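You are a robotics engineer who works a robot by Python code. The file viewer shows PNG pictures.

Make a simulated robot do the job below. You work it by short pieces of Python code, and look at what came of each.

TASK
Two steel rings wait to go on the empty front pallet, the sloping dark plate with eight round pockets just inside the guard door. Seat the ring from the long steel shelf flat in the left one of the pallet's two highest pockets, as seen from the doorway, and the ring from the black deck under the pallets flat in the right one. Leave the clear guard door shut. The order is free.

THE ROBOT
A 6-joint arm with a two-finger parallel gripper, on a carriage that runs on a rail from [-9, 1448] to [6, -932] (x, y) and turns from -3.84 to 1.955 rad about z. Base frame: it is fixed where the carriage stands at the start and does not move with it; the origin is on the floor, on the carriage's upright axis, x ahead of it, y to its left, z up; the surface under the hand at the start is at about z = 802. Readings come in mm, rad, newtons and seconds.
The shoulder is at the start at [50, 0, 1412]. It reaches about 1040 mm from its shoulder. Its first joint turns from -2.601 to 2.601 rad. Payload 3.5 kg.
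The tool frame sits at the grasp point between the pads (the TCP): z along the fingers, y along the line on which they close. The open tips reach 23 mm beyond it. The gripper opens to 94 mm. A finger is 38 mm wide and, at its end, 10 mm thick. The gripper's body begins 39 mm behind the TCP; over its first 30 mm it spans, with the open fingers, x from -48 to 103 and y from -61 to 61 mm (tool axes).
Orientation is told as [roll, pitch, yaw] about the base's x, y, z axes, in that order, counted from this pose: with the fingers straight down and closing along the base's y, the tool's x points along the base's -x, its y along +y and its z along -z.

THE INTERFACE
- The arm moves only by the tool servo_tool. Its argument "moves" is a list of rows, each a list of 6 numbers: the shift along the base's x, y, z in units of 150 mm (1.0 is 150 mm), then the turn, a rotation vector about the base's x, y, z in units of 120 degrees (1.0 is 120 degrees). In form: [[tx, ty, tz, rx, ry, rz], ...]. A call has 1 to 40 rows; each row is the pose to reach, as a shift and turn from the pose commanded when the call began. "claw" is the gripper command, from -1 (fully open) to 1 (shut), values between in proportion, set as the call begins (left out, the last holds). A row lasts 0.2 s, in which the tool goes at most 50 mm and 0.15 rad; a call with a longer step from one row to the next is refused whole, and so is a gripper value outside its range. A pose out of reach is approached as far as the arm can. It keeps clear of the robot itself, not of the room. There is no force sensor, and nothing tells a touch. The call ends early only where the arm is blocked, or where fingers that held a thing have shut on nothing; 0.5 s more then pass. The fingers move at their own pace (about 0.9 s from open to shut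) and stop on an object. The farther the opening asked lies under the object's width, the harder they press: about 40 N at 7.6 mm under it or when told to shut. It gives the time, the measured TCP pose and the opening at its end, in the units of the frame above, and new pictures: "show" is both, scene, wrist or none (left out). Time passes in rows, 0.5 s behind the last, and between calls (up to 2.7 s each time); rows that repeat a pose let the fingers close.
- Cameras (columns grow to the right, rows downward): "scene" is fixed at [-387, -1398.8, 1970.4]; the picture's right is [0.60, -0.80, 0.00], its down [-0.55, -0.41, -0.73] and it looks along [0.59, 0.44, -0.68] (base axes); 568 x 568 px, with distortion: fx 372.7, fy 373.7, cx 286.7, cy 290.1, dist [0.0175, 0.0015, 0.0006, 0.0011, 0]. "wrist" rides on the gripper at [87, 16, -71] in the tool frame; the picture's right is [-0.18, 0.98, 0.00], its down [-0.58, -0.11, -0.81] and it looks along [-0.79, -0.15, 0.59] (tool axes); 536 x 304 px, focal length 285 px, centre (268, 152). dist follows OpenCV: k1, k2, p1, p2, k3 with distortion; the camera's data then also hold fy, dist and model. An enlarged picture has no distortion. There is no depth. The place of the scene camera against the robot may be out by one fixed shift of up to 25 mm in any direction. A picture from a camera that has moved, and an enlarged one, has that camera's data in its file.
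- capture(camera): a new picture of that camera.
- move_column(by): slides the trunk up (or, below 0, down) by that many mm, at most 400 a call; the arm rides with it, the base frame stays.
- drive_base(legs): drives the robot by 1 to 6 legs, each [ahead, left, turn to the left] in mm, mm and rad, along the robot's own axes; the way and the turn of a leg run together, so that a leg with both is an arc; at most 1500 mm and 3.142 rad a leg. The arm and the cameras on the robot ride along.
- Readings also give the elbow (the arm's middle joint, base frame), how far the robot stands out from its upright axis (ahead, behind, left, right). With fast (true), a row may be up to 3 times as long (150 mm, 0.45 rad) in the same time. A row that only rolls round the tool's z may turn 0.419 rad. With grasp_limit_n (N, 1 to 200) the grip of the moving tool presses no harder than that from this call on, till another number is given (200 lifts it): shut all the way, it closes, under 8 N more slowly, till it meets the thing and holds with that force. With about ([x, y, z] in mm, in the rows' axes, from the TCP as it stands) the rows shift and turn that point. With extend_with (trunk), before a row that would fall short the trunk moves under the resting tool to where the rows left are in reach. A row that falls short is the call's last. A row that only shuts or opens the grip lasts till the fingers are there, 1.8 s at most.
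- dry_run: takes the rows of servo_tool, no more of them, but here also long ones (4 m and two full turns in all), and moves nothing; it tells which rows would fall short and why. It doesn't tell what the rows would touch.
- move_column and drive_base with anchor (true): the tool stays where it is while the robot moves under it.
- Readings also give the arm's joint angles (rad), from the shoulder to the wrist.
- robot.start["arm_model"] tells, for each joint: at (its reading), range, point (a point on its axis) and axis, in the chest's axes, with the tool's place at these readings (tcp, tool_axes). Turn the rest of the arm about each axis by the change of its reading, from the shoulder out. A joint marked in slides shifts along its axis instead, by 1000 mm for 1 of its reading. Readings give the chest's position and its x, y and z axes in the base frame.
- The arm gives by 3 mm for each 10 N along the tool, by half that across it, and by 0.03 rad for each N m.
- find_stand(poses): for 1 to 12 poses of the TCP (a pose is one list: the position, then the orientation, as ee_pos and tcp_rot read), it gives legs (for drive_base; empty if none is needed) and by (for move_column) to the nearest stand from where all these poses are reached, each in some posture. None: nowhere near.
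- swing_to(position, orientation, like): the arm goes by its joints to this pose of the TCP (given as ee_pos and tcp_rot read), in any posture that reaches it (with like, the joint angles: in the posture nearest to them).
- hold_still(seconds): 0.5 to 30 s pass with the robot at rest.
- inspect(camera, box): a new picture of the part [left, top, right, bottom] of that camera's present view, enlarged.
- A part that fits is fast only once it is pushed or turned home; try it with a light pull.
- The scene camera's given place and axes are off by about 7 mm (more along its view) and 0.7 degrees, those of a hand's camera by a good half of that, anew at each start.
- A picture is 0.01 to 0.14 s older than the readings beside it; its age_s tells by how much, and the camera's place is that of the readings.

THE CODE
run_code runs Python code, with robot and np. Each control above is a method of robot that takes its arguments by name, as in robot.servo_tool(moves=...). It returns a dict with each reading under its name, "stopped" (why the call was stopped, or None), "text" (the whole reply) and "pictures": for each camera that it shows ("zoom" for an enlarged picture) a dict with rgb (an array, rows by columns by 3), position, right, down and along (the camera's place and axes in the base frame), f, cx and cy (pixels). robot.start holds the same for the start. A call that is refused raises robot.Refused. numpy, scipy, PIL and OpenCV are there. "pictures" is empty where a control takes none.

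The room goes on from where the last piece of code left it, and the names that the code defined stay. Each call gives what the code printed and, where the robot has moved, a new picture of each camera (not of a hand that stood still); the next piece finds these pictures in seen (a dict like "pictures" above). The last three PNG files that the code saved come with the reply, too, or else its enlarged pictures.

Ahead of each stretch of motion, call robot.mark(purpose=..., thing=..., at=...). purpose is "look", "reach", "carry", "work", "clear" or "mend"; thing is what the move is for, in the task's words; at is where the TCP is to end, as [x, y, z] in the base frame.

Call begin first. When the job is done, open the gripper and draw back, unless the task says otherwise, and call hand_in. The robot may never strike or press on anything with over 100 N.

Request:
begin()

```text
The code runs in /workdir/runs/start0.
time_s: 0.0
ee_pos: [593.6, -201.6, 1240.5]
tcp_rot: [0.0, -0.001, -0.001]
finger_gap: 94.0
joint angles: [0.354, 0.0, 0.089, 0.089, 0.0, -1.571, -0.354]
elbow: [499.8, -167.3, 1409.5]
trunk travel left (down, up): [-937.0, 33.0]
robot x, y, heading: [4.7, 2.3, -0.0]
stands out: [641.0, 287.0, 1659.0, 1142.0]
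chest position: [-0.1, 0.8, 1412.7]
chest axes: [[1.0, 0.0, 0.0], [0.0, 1.0, 0.0], [0.0, 0.0, 1.0]]
at 0 s; pictures: scene, wrist
```

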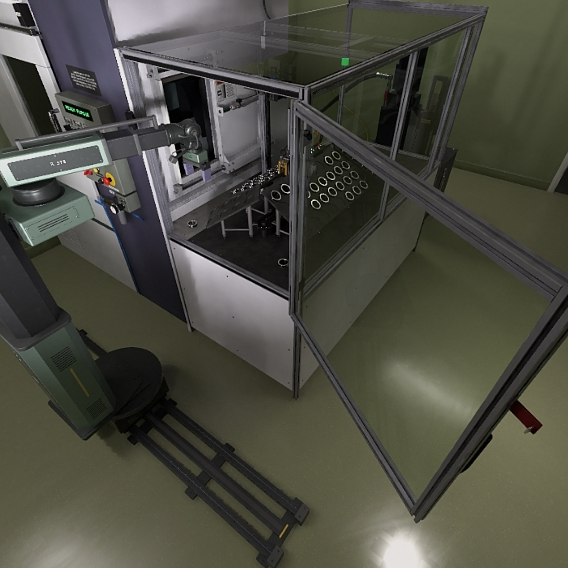

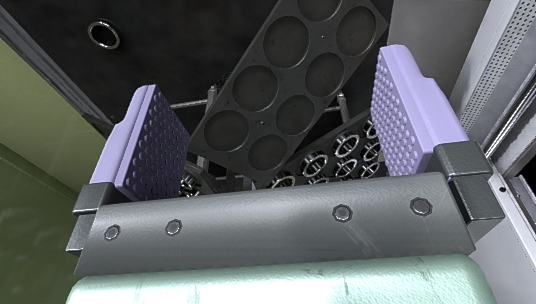

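```python
import json
s=robot.start
for k,v in s.items():
    if k not in('pictures',): print(k, v)
for c,p in s['pictures'].items():
    print(c,{k:(v if k!='rgb' else v.shape) for k,v in p.items()})
z=robot.inspect(camera='scene', box=[150,130,330,310])
print(z['text'])
```

```text
stopped None
text time_s: 0.0
ee_pos: [593.6, -201.6, 1240.5]
tcp_rot: [0.0, -0.001, -0.001]
finger_gap: 94.0
joint angles: [0.354, 0.0, 0.089, 0.089, 0.0, -1.571, -0.354]
elbow: [499.8, -167.3, 1409.5]
trunk travel left (down, up): [-937.0, 33.0]
robot x, y, heading: [4.7, 2.3, -0.0]
stands out: [641.0, 287.0, 1659.0, 1142.0]
chest position: [-0.1, 0.8, 1412.7]
chest axes: [[1.0, 0.0, 0.0], [0.0, 1.0, 0.0], [0.0, 0.0, 1.0]]
time_s 0.0
ee_pos [593.6, -201.6, 1240.5]
tcp_rot [0.0, -0.001, -0.001]
finger_gap 94.0
joint angles [0.354, 0.0, 0.089, 0.089, 0.0, -1.571, -0.354]
elbow [499.8, -167.3, 1409.5]
trunk travel left (down, up) [-937.0, 33.0]
robot x, y, heading [4.7, 2.3, -0.0]
stands out [641.0, 287.0, 1659.0, 1142.0]
chest position [-0.1, 0.8, 1412.7]
chest axes [[1.0, 0.0, 0.0], [0.0, 1.0, 0.0], [0.0, 0.0, 1.0]]
arm_model {'at': [0.35343, 0.0, 0.08971, 0.08971, 0.0, -1.5708, -0.35343], 'range': [[-2.56563, 2.56563], [0.0, 0.0], [0.0, 0.24435], [0.0, 0.24435], [-2.86234, 2.86234], [-2.00713, 2.00713], [-3.00197, 3.00197]], 'point': [[50.0, 0.0, -110.0], [50.0, 0.0, 0.0], [396.8, -127.9, 0.0], [499.7, -165.9, 0.0], [499.7, -165.9, 0.0], [593.5, -200.5, 0.0], [593.5, -200.5, -65.0]], 'axis': [[0.0, 0.0, -1.0], [0.0, 0.0, 0.0], [0.9382, -0.3461, 0.0], [0.9382, -0.3461, 0.0], [0.9382, -0.3461, 0.0], [-0.3461, -0.9382, 0.0], [0.0, 0.0, -1.0]], 'slides': [False, False, True, True, False, False, False], 'tcp': [593.5, -200.5, -172.0], 'tool_axes': [[-1.0, 0.0, 0.0], [0.0, 1.0, 0.0], [0.0, 0.0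, -1.0]]}
scene {'position': array([ -387. , -1398.8,  1970.4]), 'right': array([ 0.5958, -0.8031,  0.    ]), 'down': array([-0.5461, -0.4051, -0.7332]), 'along': array([ 0.5889,  0.4369, -0.68  ]), 'f': 372.7, 'cx': 286.7, 'cy': 290.1, 'fy': 373.7, 'dist': array([0.0175, 0.0015, 0.0006, 0.0011, 0.    ]), 'model': 'radial', 'age_s': 0.022, 'rgb': (568, 568, 3)}
wrist {'position': array([ 506.3, -184. , 1311.2]), 'right': array([ 0.1833,  0.9831, -0.0011]), 'down': array([ 0.5809, -0.1074,  0.8068]), 'along': array([ 0.793 , -0.1484, -0.5908]), 'f': 284.7, 'cx': 268.0, 'cy': 152.0, 'age_s': 0.043, 'rgb': (304, 536, 3)}
3.16 times; it has an f, cx and cy of its own
at 0 s; pictures: 002_zoom.png
```

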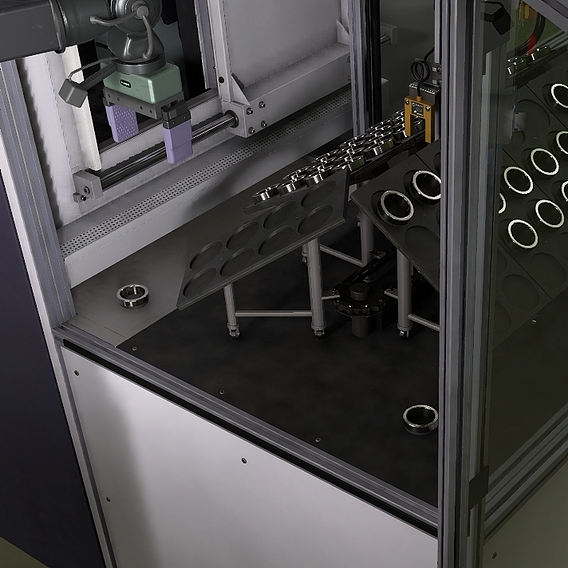

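```python
from PIL import Image
import cv2
def save(p,name,scale=1):
    im=Image.fromarray(np.asarray(p['rgb']).astype(np.uint8))
    if scale!=1: im=im.resize((int(im.width*scale),int(im.height*scale)),Image.LANCZOS)
    im.save(name)
def zoom(cam,box,name=None,scale=1):
    z=robot.inspect(camera=cam, box=box)['pictures']['zoom']
    if name: save(z,name,scale)
    return z
def meta(p): return {k:(v if k!='rgb' else v.shape) for k,v in p.items()}
S0=s['pictures']['scene']; W0=s['pictures']['wrist']
save(S0,'s0.png',2)
zA=zoom('wrist',[170,0,410,190],'a.png',2); print(meta(zA))
zB=zoom('scene',[178,160,282,264],'b.png',2); print(meta(zB))
```

```text
{'position': array([ 506.3, -184. , 1311.2]), 'right': array([ 0.1833,  0.9831, -0.0011]), 'down': array([ 0.5809, -0.1074,  0.8068]), 'along': array([ 0.793 , -0.1484, -0.5908]), 'f': 455.5, 'cx': 232.8, 'cy': 243.2, 'age_s': 0.043, 'rgb': (304, 536, 3)}
{'position': array([ -387. , -1398.8,  1970.4]), 'right': array([ 0.5958, -0.8031,  0.    ]), 'down': array([-0.5461, -0.4051, -0.7332]), 'along': array([ 0.5889,  0.4369, -0.68  ]), 'f': 2036.6, 'cx': 593.5, 'cy': 709.0, 'age_s': 0.022, 'rgb': (568, 568, 3)}
at 0 s; pictures: s0.png, a.png, b.png
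```

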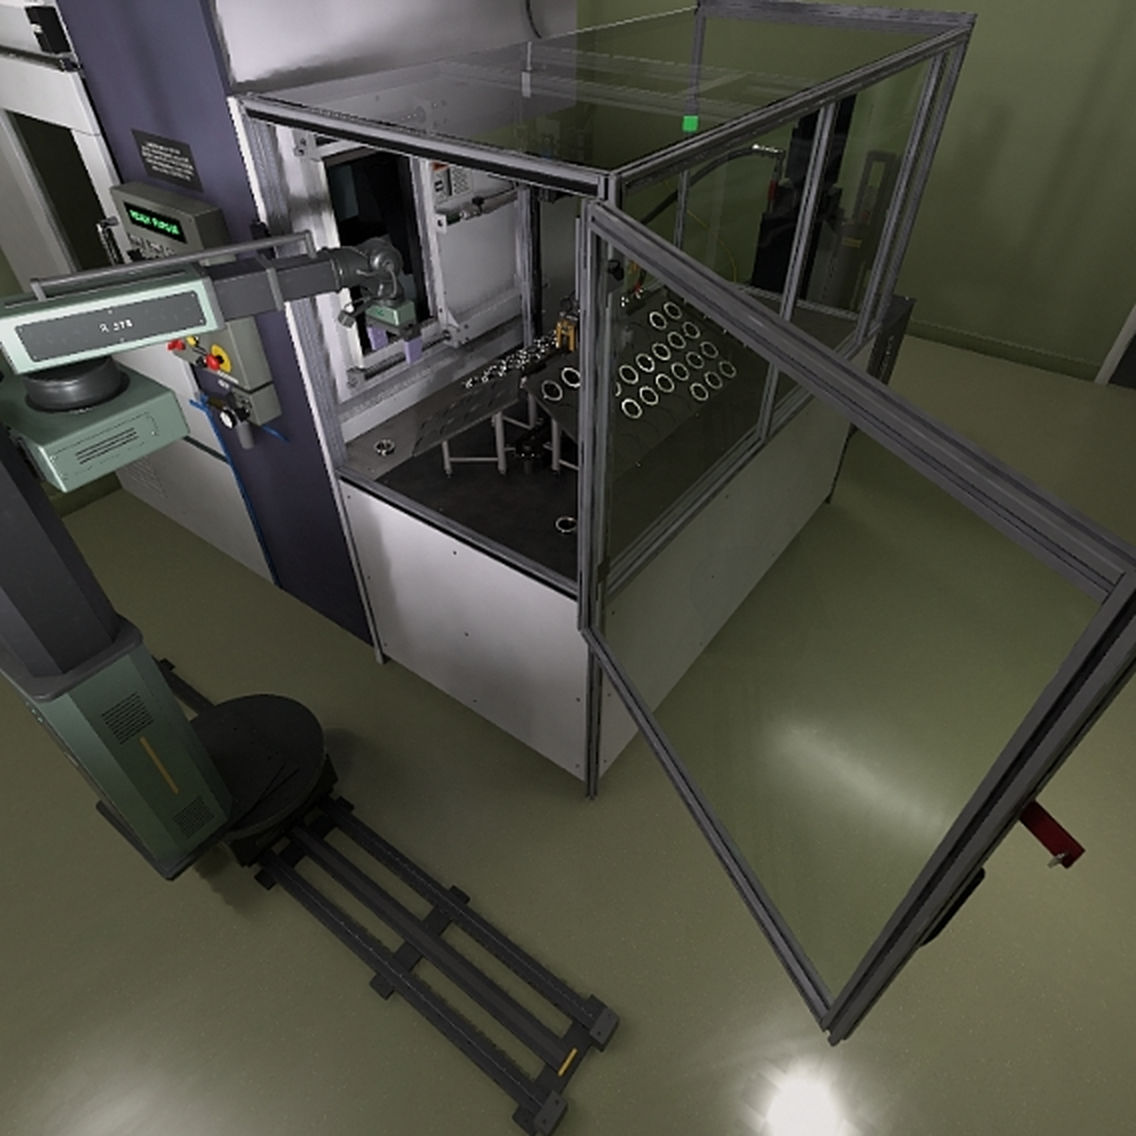

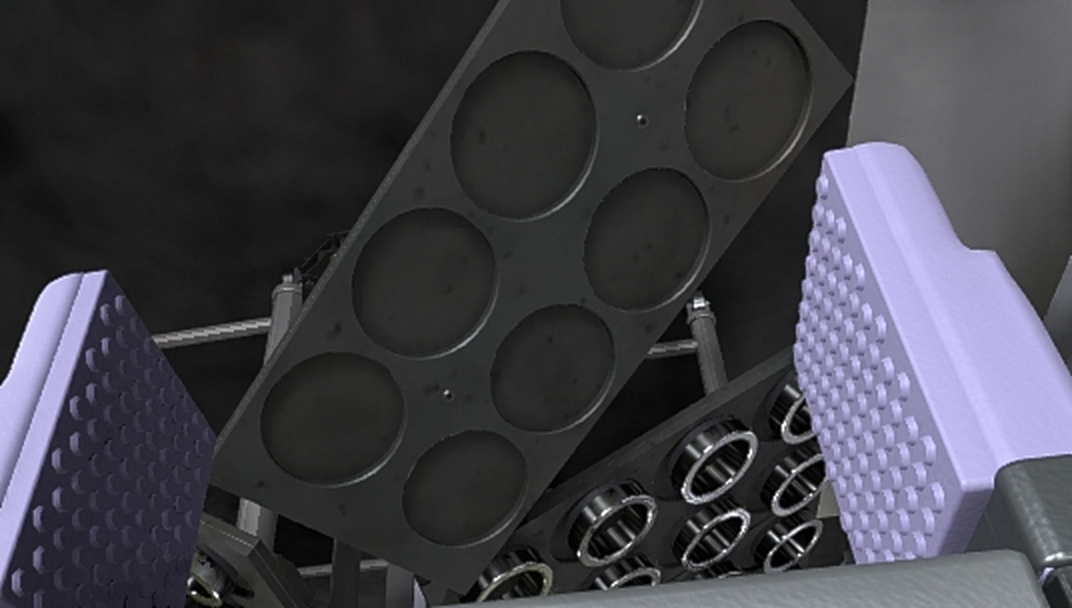

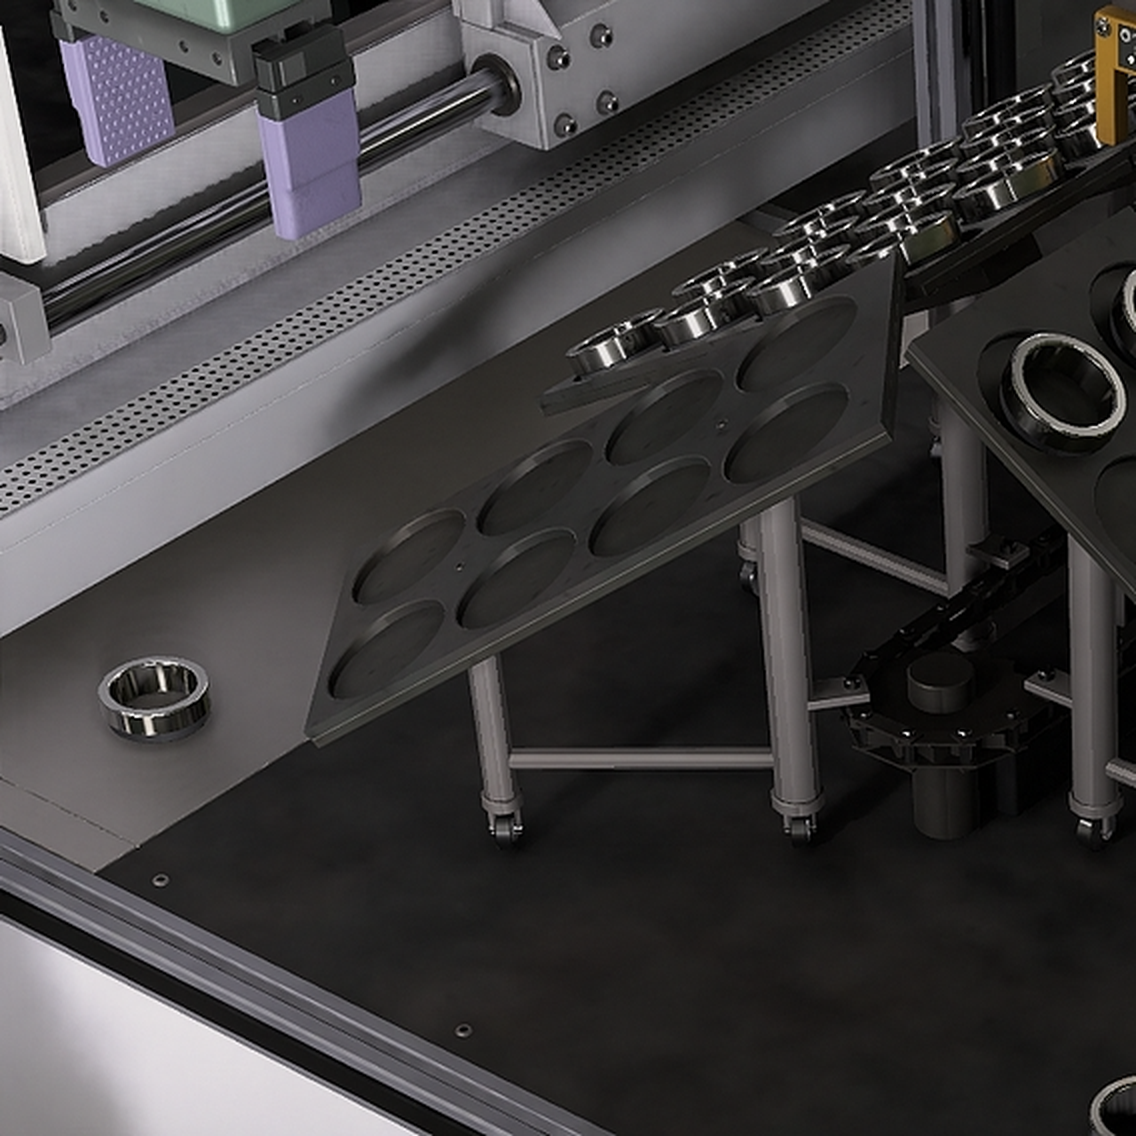

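```python
np.set_printoptions(precision=3,suppress=True,linewidth=160)
def ray(p,u,v):
    f=p['f']; fy=p.get('fy',f)
    if 'dist' in p and p['dist'] is not None:
        K=np.array([[f,0,p['cx']],[0,fy,p['cy']],[0,0,1.]])
        x,y=cv2.undistortPoints(np.array([[[u,v]]],float),K,np.array(p['dist'],float))[0,0]
    else:
        x=(u-p['cx'])/f; y=(v-p['cy'])/fy
    d=x*np.array(p['right'])+y*np.array(p['down'])+np.array(p['along'])
    return np.array(p['position'],float), d/np.linalg.norm(d)
def proj(p,X):
    X=np.atleast_2d(X)-np.array(p['position'])
    x=X@np.array(p['right']);y=X@np.array(p['down']);z=X@np.array(p['along'])
    x=x/z;y=y/z
    if 'dist' in p and p['dist'] is not None:
        k1,k2,p1,p2,k3=p['dist']; r2=x*x+y*y; k=1+k1*r2+k2*r2*r2+k3*r2**3
        x,y=x*k+2*p1*x*y+p2*(r2+2*x*x), y*k+p1*(r2+2*y*y)+2*p2*x*y
    return np.stack([p['cx']+p['f']*x,p['cy']+p.get('fy',p['f'])*y],1)
def tri(*rs):
    A=np.zeros((3,3));b=np.zeros(3)
    for o,d in rs:
        M=np.eye(3)-np.outer(d,d);A+=M;b+=M@o
    X=np.linalg.solve(A,b)
    return X,[round(float(np.linalg.norm(np.cross(X-o,d))),1) for o,d in rs]
def onz(r,z):
    o,d=r; return o+d*(z-o[2])/d[2]
def onplane(r,P,n):
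    o,d=r; return o+d*((P-o)@n)/(d@n)
pw=[(333,418),(465,488),(425,283),(552,368),(524,135),(646,239),(748,100),(448,395),(642,120)]
ps=[(786,432),(797,343),(650,507),(665,416),(516,578),(535,487),(410,556),(722,425),(460,567)]
PP=[]
for a,b in zip(pw,ps):
    X,e=tri(ray(zA,a[0]/2,a[1]/2),ray(zB,b[0]/2,b[1]/2)); print(X,e); PP.append(X)
PP=np.array(PP); c=PP.mean(0); n=np.linalg.svd(PP-c)[2][2]; n*=np.sign(n[2]); print(n,np.degrees(np.arccos(n[2])),np.degrees(np.arctan2(-n[1],-n[0])))
zC=zoom('wrist',[60,5,150,65],'a.png',2); print(meta(zC))
zD=zoom('scene',[260,240,305,285],'b.png',1); print(meta(zD))
zE=zoom('scene',[170,200,215,245],'c.png',1); print(meta(zE))
```

```text
[ 796.103 -296.129 1061.9  ] [8.8, 8.8]
[ 858.817 -249.332 1061.715] [9.8, 9.8]
[ 755.458 -247.999 1029.138] [7.3, 7.3]
[ 816.398 -202.125 1029.8  ] [8.9, 8.9]
[ 713.969 -201.123  998.574] [5.7, 5.7]
[ 773.434 -156.333  999.887] [7.2, 7.2]
[ 732.581 -111.528  969.892] [5.1, 5.1]
[ 806.774 -248.007 1045.703] [7.8, 7.8]
[ 724.248 -154.853  983.709] [4.6, 4.6]
[-0.273  0.35   0.896] 26.386766141907604 -52.029795820843226
{'position': array([ 506.3, -184. , 1311.2]), 'right': array([ 0.183,  0.983, -0.001]), 'down': array([ 0.581, -0.107,  0.807]), 'along': array([ 0.793, -0.148, -0.591]), 'f': 1442.3, 'cx': 1093.9, 'cy': 744.8, 'age_s': 0.043, 'rgb': (304, 536, 3)}
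{'position': array([ -387. , -1398.8,  1970.4]), 'right': array([ 0.596, -0.803,  0.   ]), 'down': array([-0.546, -0.405, -0.733]), 'along': array([ 0.589,  0.437, -0.68 ]), 'f': 4701.0, 'cx': 336.9, 'cy': 631.0, 'age_s': 0.022, 'rgb': (568, 568, 3)}
{'position': array([ -387. , -1398.8,  1970.4]), 'right': array([ 0.596, -0.803,  0.   ]), 'down': array([-0.546, -0.405, -0.733]), 'along': array([ 0.589,  0.437, -0.68 ]), 'f': 4709.5, 'cx': 1473.4, 'cy': 1135.4, 'age_s': 0.022, 'rgb': (568, 568, 3)}
at 0 s; pictures: a.png, b.png, c.png
```

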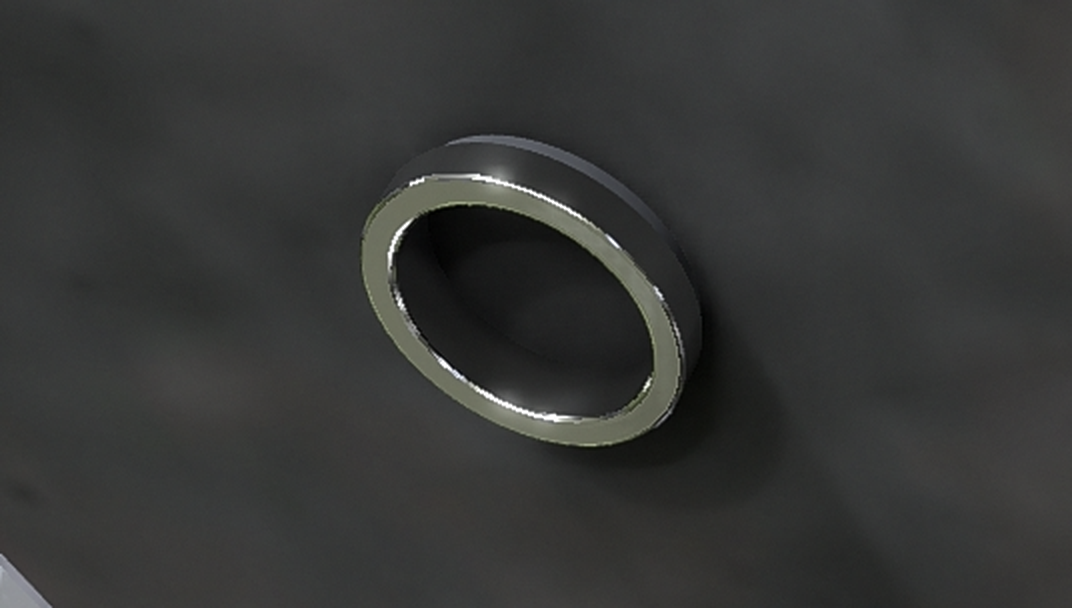

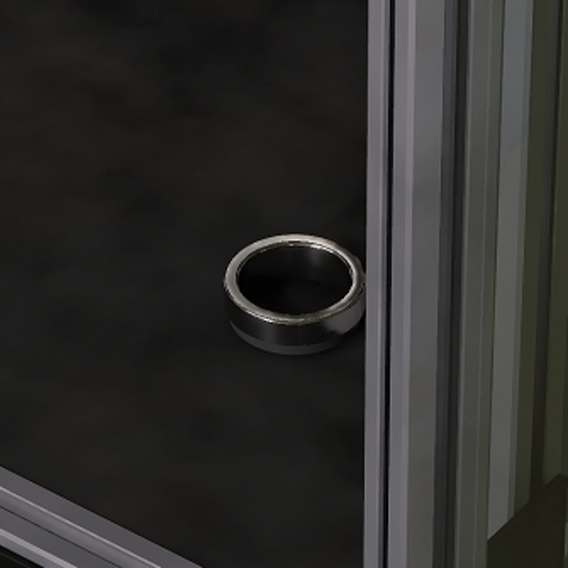

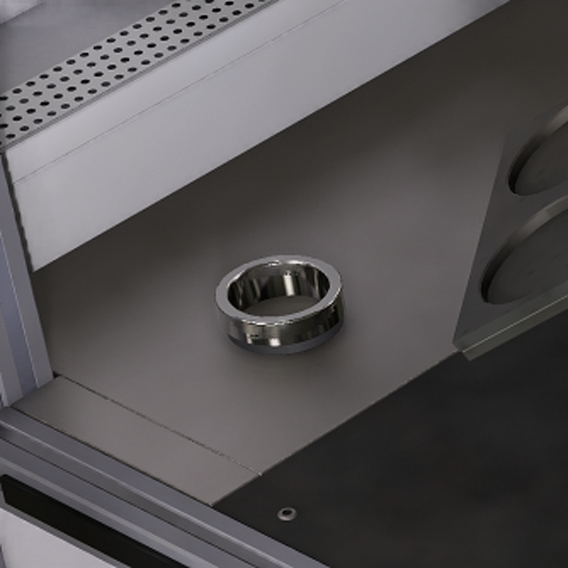

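```python
X,e=tri(ray(zC,261,155.5),ray(zD,294,279)); print('deck ring top',X,e)
print(onz(ray(zC,261,155.5),822), onz(ray(zD,294,279),822), onz(ray(zE,279,288),822))
for nm,(u,v),z_ in [('R post foot',(296,400),0),('L post foot',(190,330),0),('far foot',(415,251),0)]:
    print(nm,onz(ray(S0,u,v),z_))
zF=zoom('scene',[400,370,568,538],'a.png',2); print(meta(zF))
zG=zoom('scene',[250,270,350,410],'b.png',2); print(meta(zG))
zH=zoom('scene',[100,30,200,260],'c.png',2); print(meta(zH))
```

```text
deck ring top [ 744.017 -535.977  833.052] [3.7, 3.7]
[ 745.527 -541.53   822.   ] [ 760.029 -526.96   822.   ] [736.226  96.164 822.   ]
R post foot [ 589.033 -742.655    0.   ]
L post foot [590.649 165.593   0.   ]
far foot [2389.536 -733.855   -0.   ]
{'position': array([ -387. , -1398.8,  1970.4]), 'right': array([ 0.596, -0.803,  0.   ]), 'down': array([-0.546, -0.405, -0.733]), 'along': array([ 0.589,  0.437, -0.68 ]), 'f': 1275.8, 'cx': -382.5, 'cy': -268.9, 'age_s': 0.022, 'rgb': (568, 568, 3)}
{'position': array([ -387. , -1398.8,  1970.4]), 'right': array([ 0.596, -0.803,  0.   ]), 'down': array([-0.546, -0.405, -0.733]), 'along': array([ 0.589,  0.437, -0.68 ]), 'f': 1519.8, 'cx': 229.9, 'cy': 81.5, 'age_s': 0.022, 'rgb': (568, 568, 3)}
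{'position': array([ -387. , -1398.8,  1970.4]), 'right': array([ 0.596, -0.803,  0.   ]), 'down': array([-0.546, -0.405, -0.733]), 'along': array([ 0.589,  0.437, -0.68 ]), 'f': 930.8, 'cx': 624.1, 'cy': 642.6, 'age_s': 0.022, 'rgb': (568, 568, 3)}
at 0 s; pictures: a.png, b.png, c.png
```

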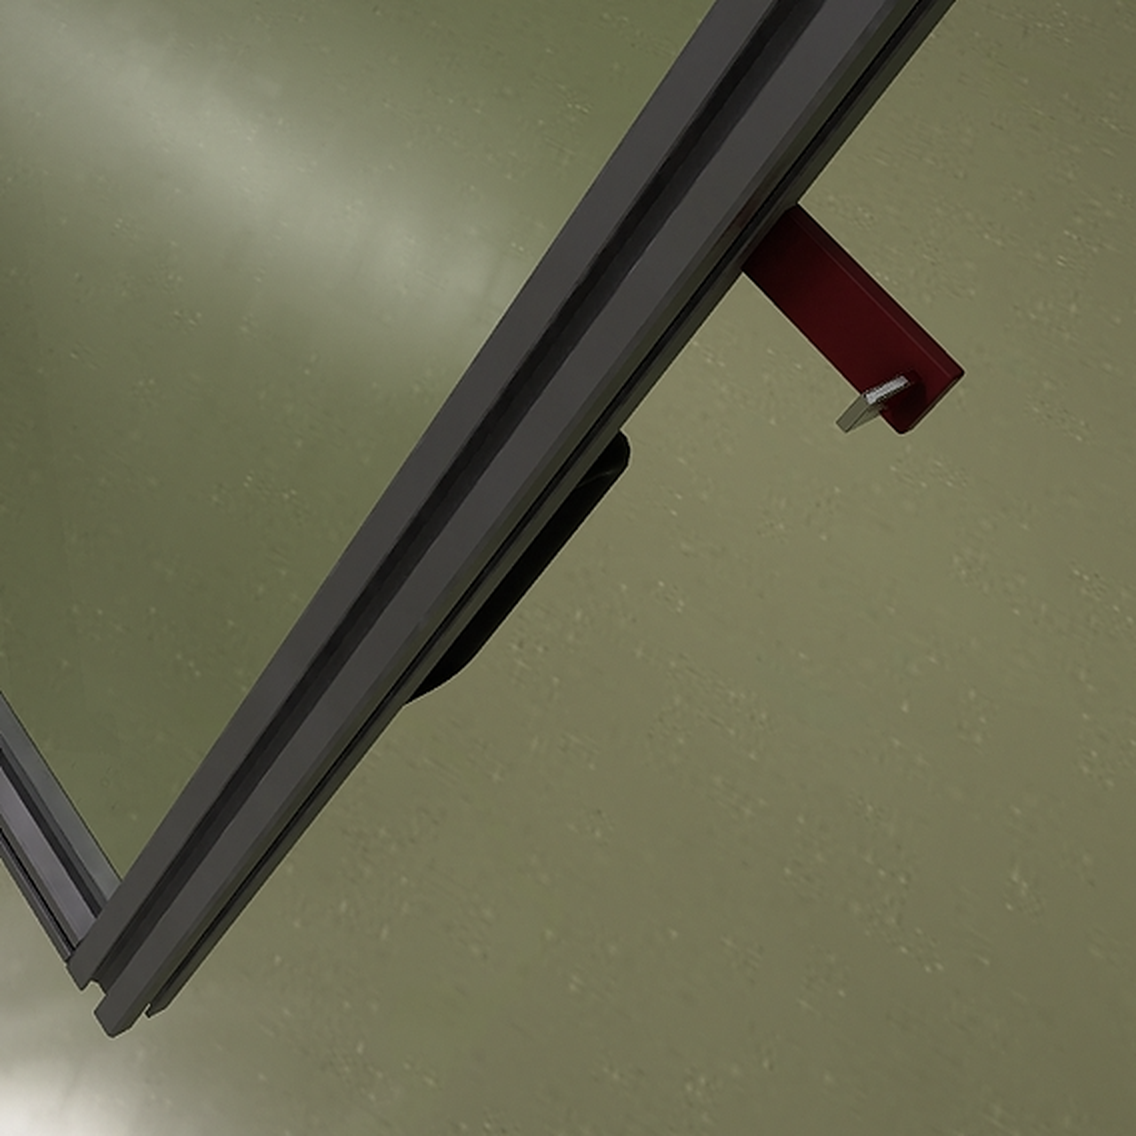

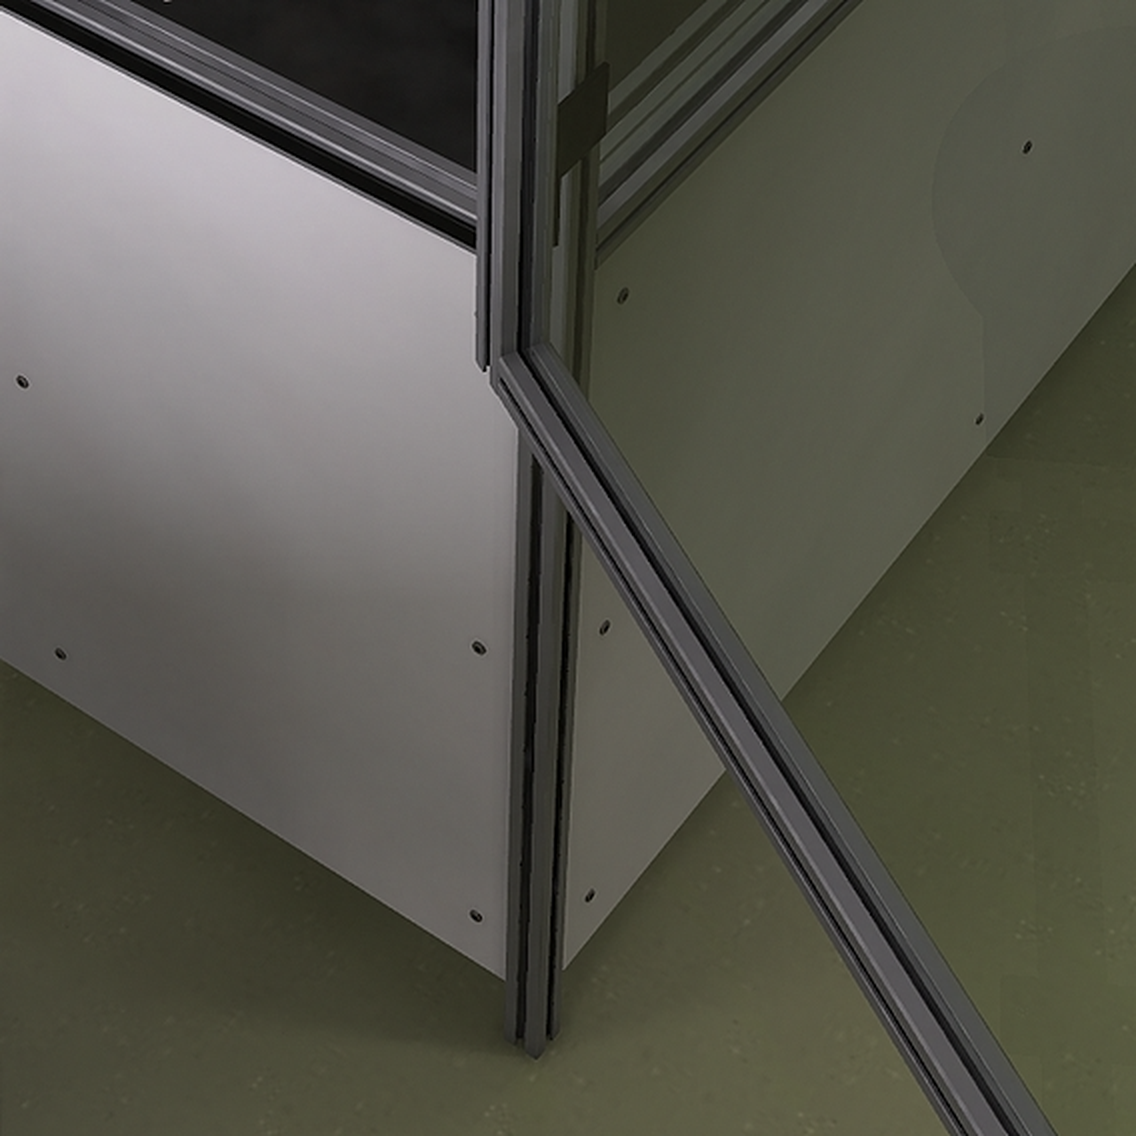

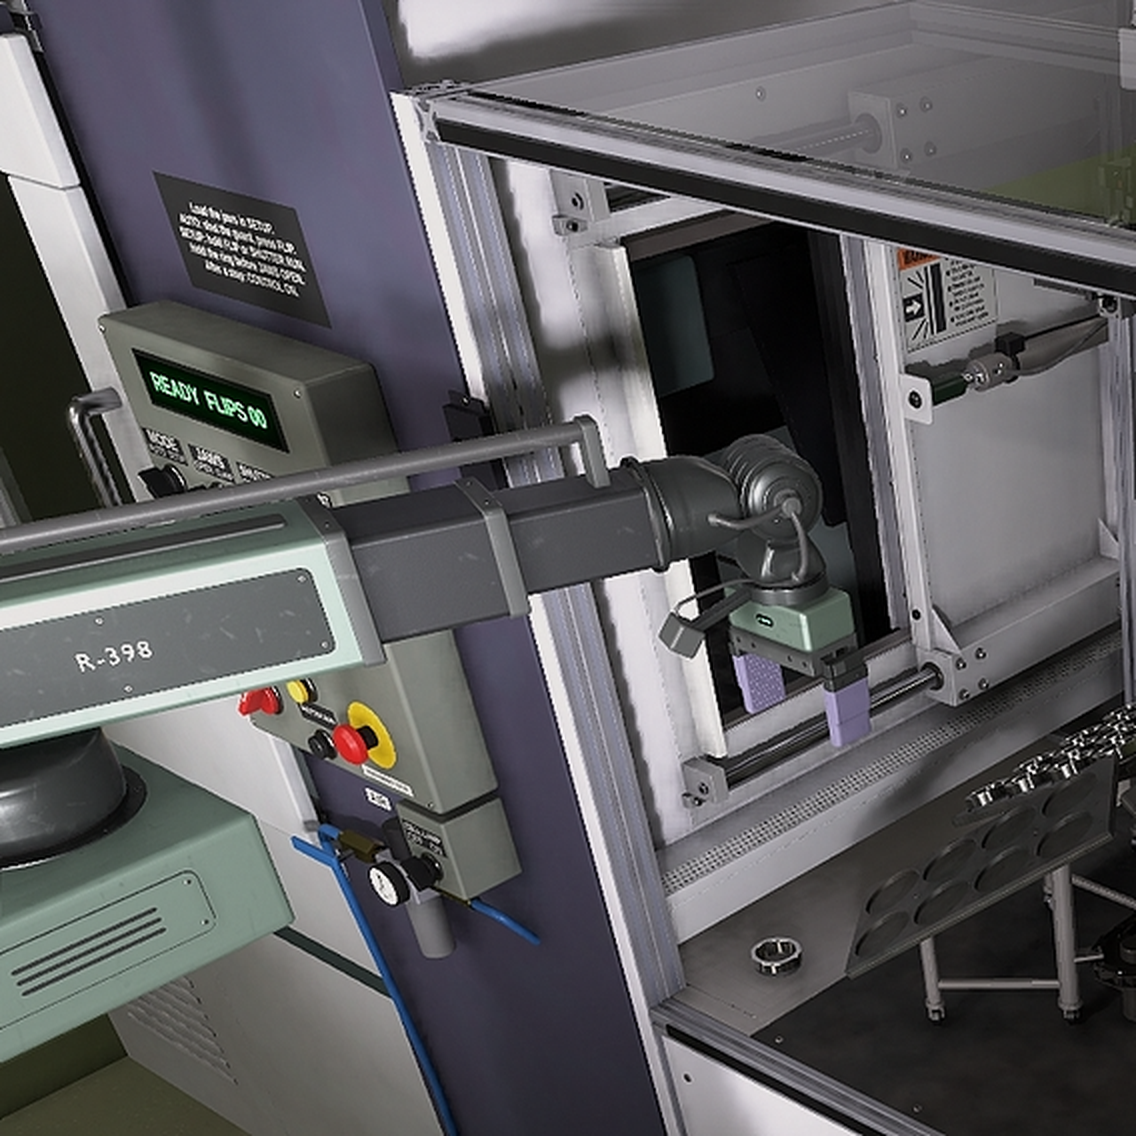

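```python
T0=np.array(s['ee_pos'])
zI=zoom('scene',[165,130,225,190]); 
def overlay(p,pts,name,scale=2,lines=()):
    im=cv2.resize(np.ascontiguousarray(p['rgb']).astype(np.uint8),None,fx=scale,fy=scale,interpolation=cv2.INTER_CUBIC)
    for L in lines:
        q=proj(p,np.array(L))*scale-0.5
        cv2.polylines(im,[np.round(q*16).astype(np.int32)],False,(0,255,0),1,cv2.LINE_AA,4)
    if len(pts):
        for q in proj(p,np.array(pts))*scale-0.5:
            cv2.circle(im,tuple(int(x) for x in np.round(q*16)),40,(255,0,0),-1,cv2.LINE_AA,4)
    Image.fromarray(im).save(name)
pts=[T0+[dx,dy,-23] for dx in(-19,19) for dy in(-57,-47,47,57)]
overlay(zI,pts,'a.png'); print(proj(zI,np.array(pts))*2)
print(robot.dry_run(moves=[[0,0,-0.1,0,0,0],[0,0,-0.3,0,0,0],[0,0,-1,0,0,0],[0.9,1.9,-2.5,0,0,0]])['text'])
print(robot.find_stand(poses=[[740,-535,835,0,0,0],[725,90,835,0,0,0]])['text'])
zJ=zoom('scene',[0,100,340,568],'b.png',2)
zK=zoom('scene',[270,70,350,150],'c.png',2)
```

```text
[[ 767.063 1071.772]
 [ 735.434 1059.062]
 [ 446.448  942.937]
 [ 416.564  930.929]
 [ 888.544 1007.395]
 [ 857.025  995.038]
 [ 568.935  882.092]
 [ 539.132  870.408]]
would fall short: row 1, 2, 3, 4 (row 1: the arm can't take that pose from this posture; short by 15.0 mm and 0.0 rad; no clear posture reaches the last pose from here; with extend_with the robot looks for a place from which the rows are in reach)
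legs: None
by: None
at 0 s; pictures: scene, wrist, a.png, b.png, c.png
```

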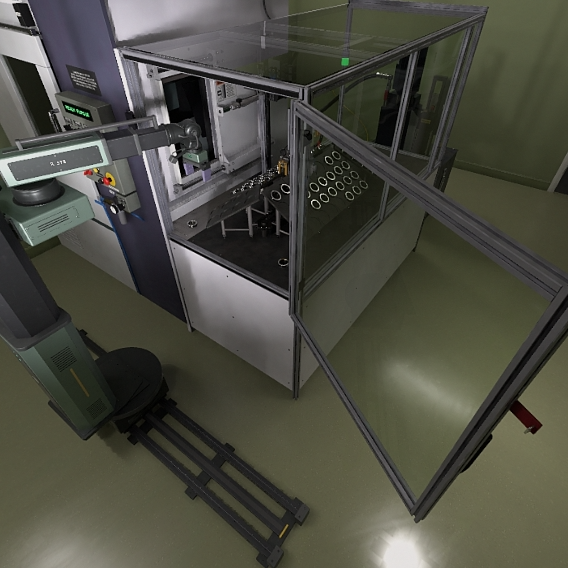

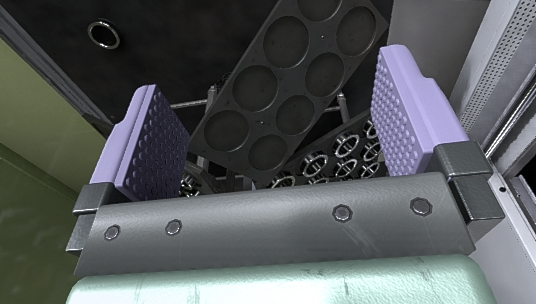

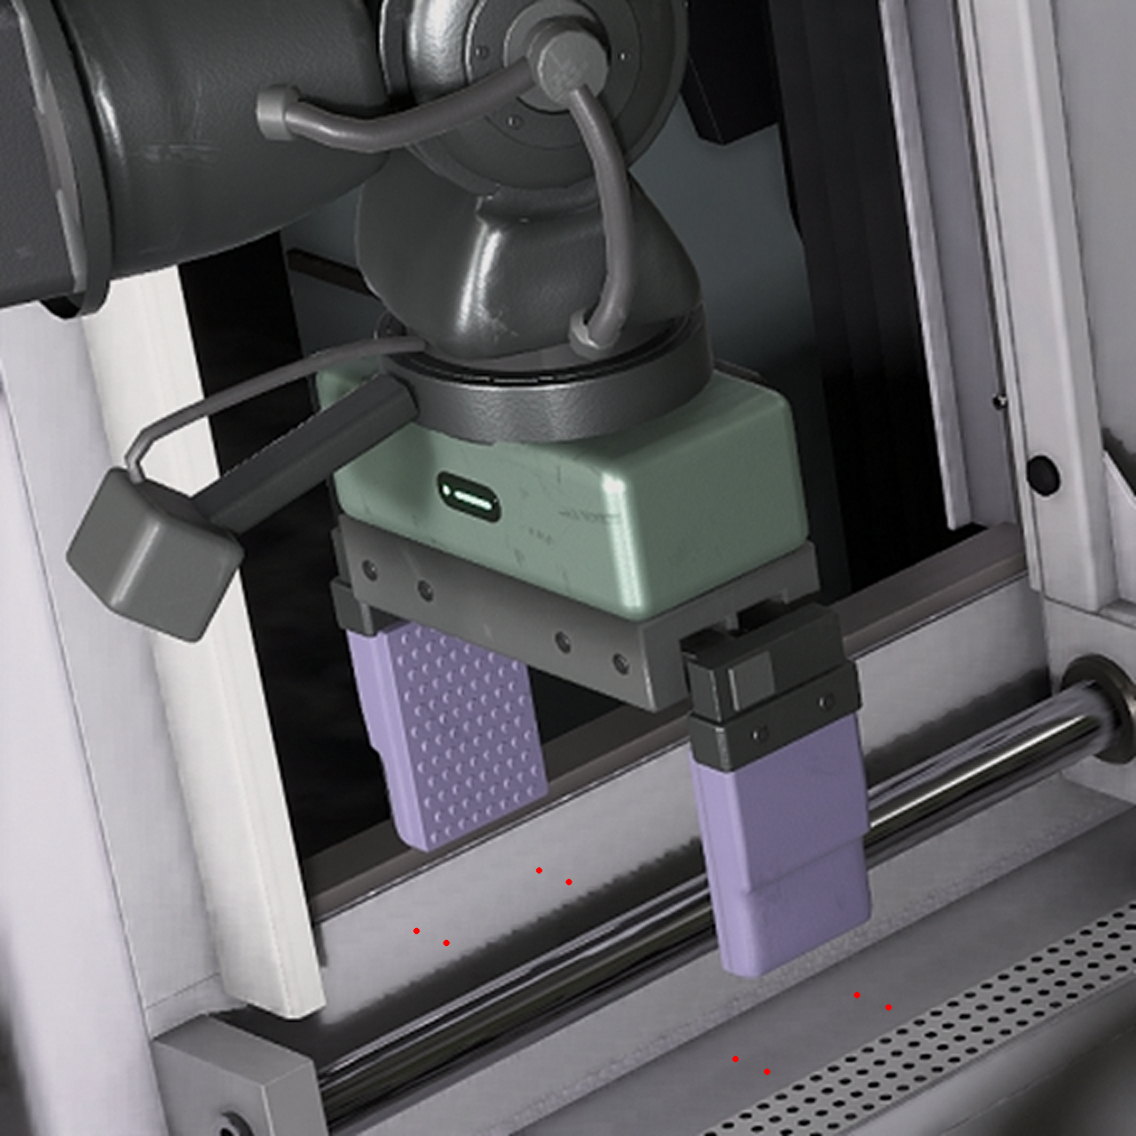

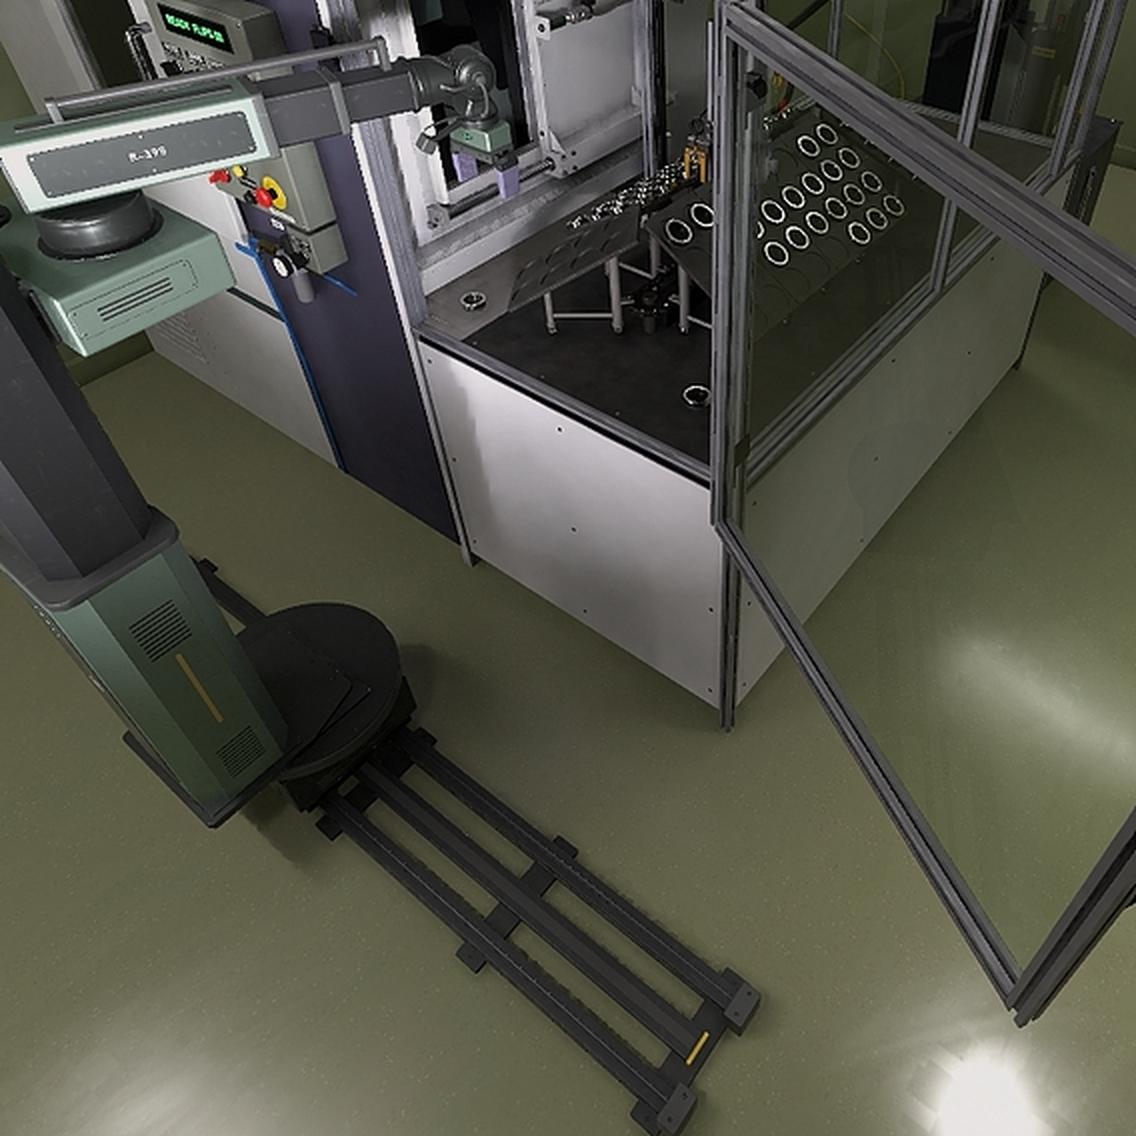

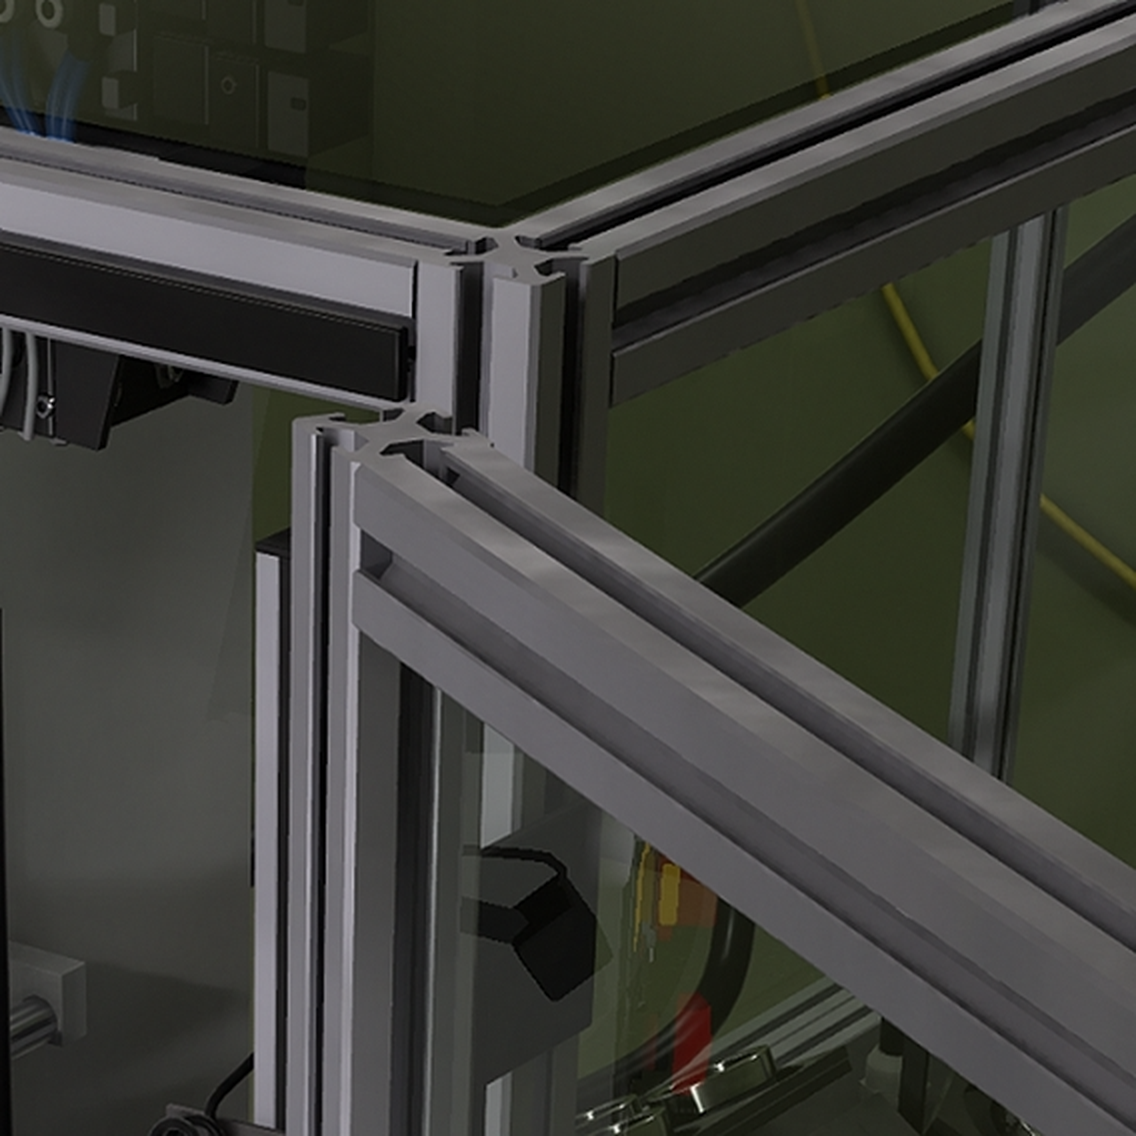

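```python
zL=zoom('wrist',[380,0,536,150],'a.png',2); print(meta(zL))
zM=zoom('wrist',[400,120,536,304],'b.png',2); print(meta(zM))
zN=zoom('scene',[155,165,245,255],'c.png',2); print(meta(zN))
```

```text
{'position': array([ 506.3, -184. , 1311.2]), 'right': array([ 0.183,  0.983, -0.001]), 'down': array([ 0.581, -0.107,  0.807]), 'along': array([ 0.793, -0.148, -0.591]), 'f': 576.9, 'cx': -7.1, 'cy': 308.1, 'age_s': 0.043, 'rgb': (304, 536, 3)}
{'position': array([ 506.3, -184. , 1311.2]), 'right': array([ 0.183,  0.983, -0.001]), 'down': array([ 0.581, -0.107,  0.807]), 'along': array([ 0.793, -0.148, -0.591]), 'f': 470.3, 'cx': 93.2, 'cy': 52.9, 'age_s': 0.043, 'rgb': (304, 536, 3)}
{'position': array([ -387. , -1398.8,  1970.4]), 'right': array([ 0.596, -0.803,  0.   ]), 'down': array([-0.546, -0.405, -0.733]), 'along': array([ 0.589,  0.437, -0.68 ]), 'f': 2356.8, 'cx': 831.7, 'cy': 788.4, 'age_s': 0.022, 'rgb': (568, 568, 3)}
at 0 s; pictures: a.png, b.png, c.png
```

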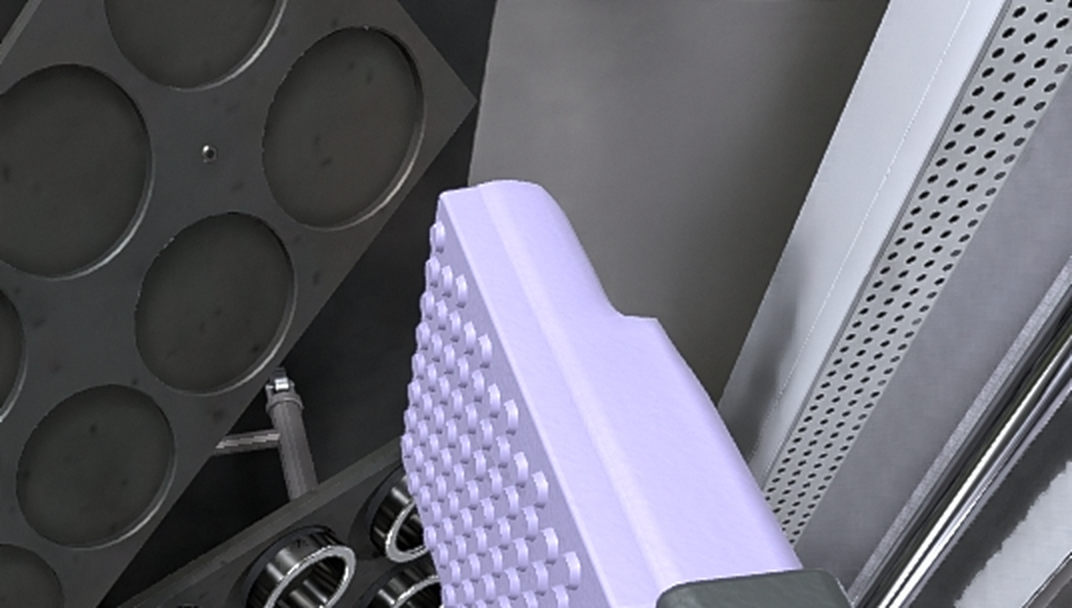

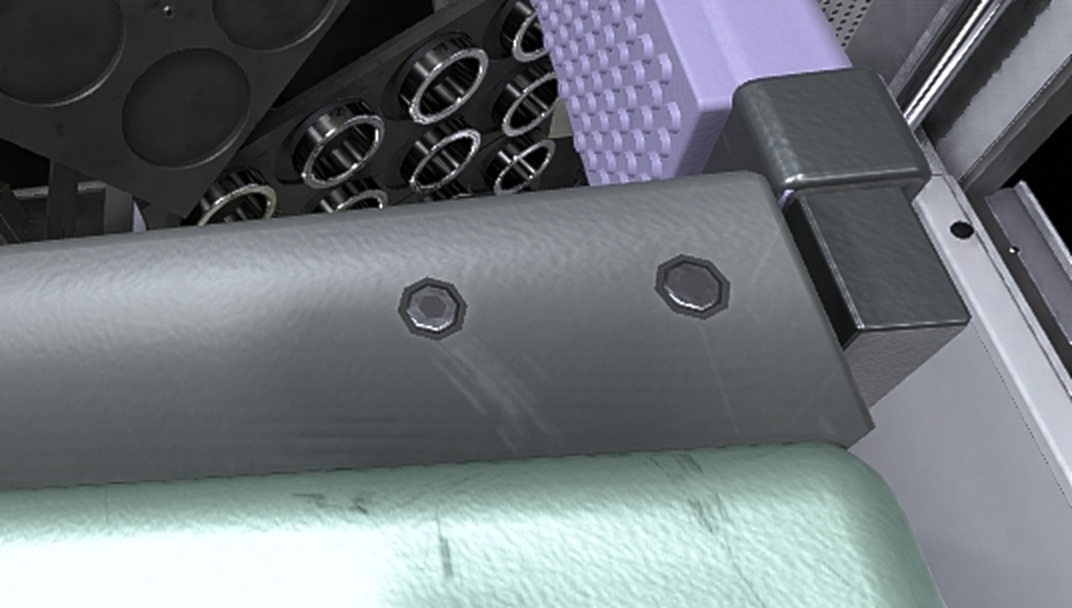

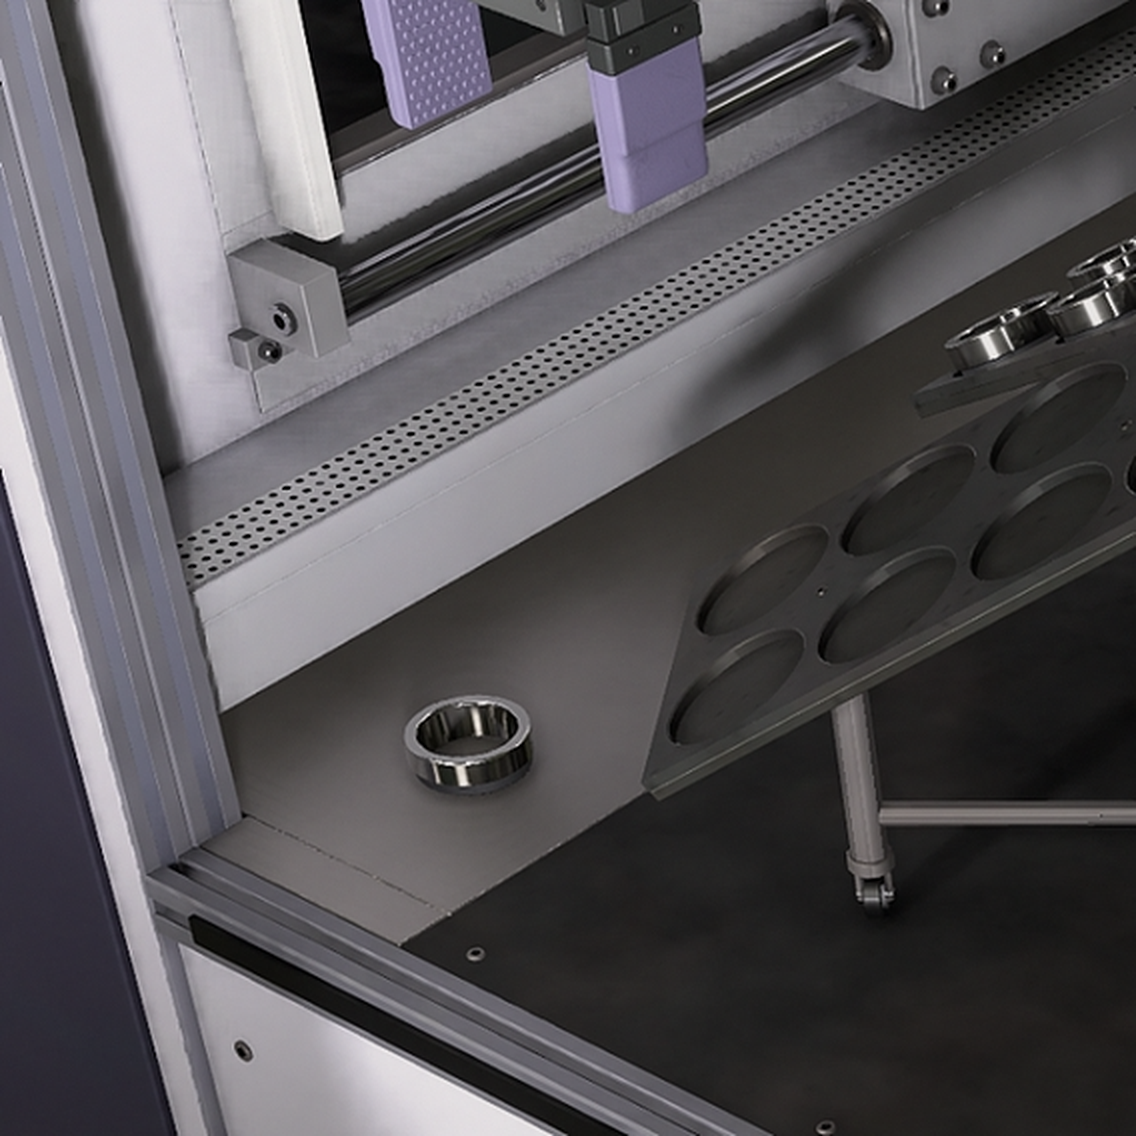

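```python
from scipy.spatial.transform import Rotation as Rot
from scipy.optimize import least_squares
R0=np.diag([-1.,1,-1])
def Rtool(rpy): return Rot.from_euler('xyz',rpy).as_matrix()@R0
def rpy_of(R): return Rot.from_matrix(R@R0.T).as_euler('xyz')
RT0=Rtool(s['tcp_rot'])
print('cam in tool',RT0.T@(W0['position']-T0), RT0.T@W0['right'],RT0.T@W0['down'],RT0.T@W0['along'])
zO=zoom('wrist',[60,70,220,250]); zP=zoom('wrist',[340,35,510,225])
def fingerlines(T,R,g=47):
    L=[]
    for sg in(-1,1):
        L.append([T+R@np.array(q) for q in [(19,sg*g,-25),(19,sg*g,23),(-19,sg*g,23),(-19,sg*g,-25)]])
        L.append([T+R@np.array(q) for q in [(19,sg*g,23),(19,sg*(g+10),23),(19,sg*(g+10),5)]])
    return L
overlay(zO,[],'a.png',3,fingerlines(T0,RT0)); overlay(zP,[],'b.png',3,fingerlines(T0,RT0))
```

```text
cam in tool [ 87.247  17.513 -70.787] [-0.182  0.983  0.001] [-0.582 -0.107 -0.806] [-0.793 -0.148  0.592]
at 0 s; pictures: a.png, b.png
```

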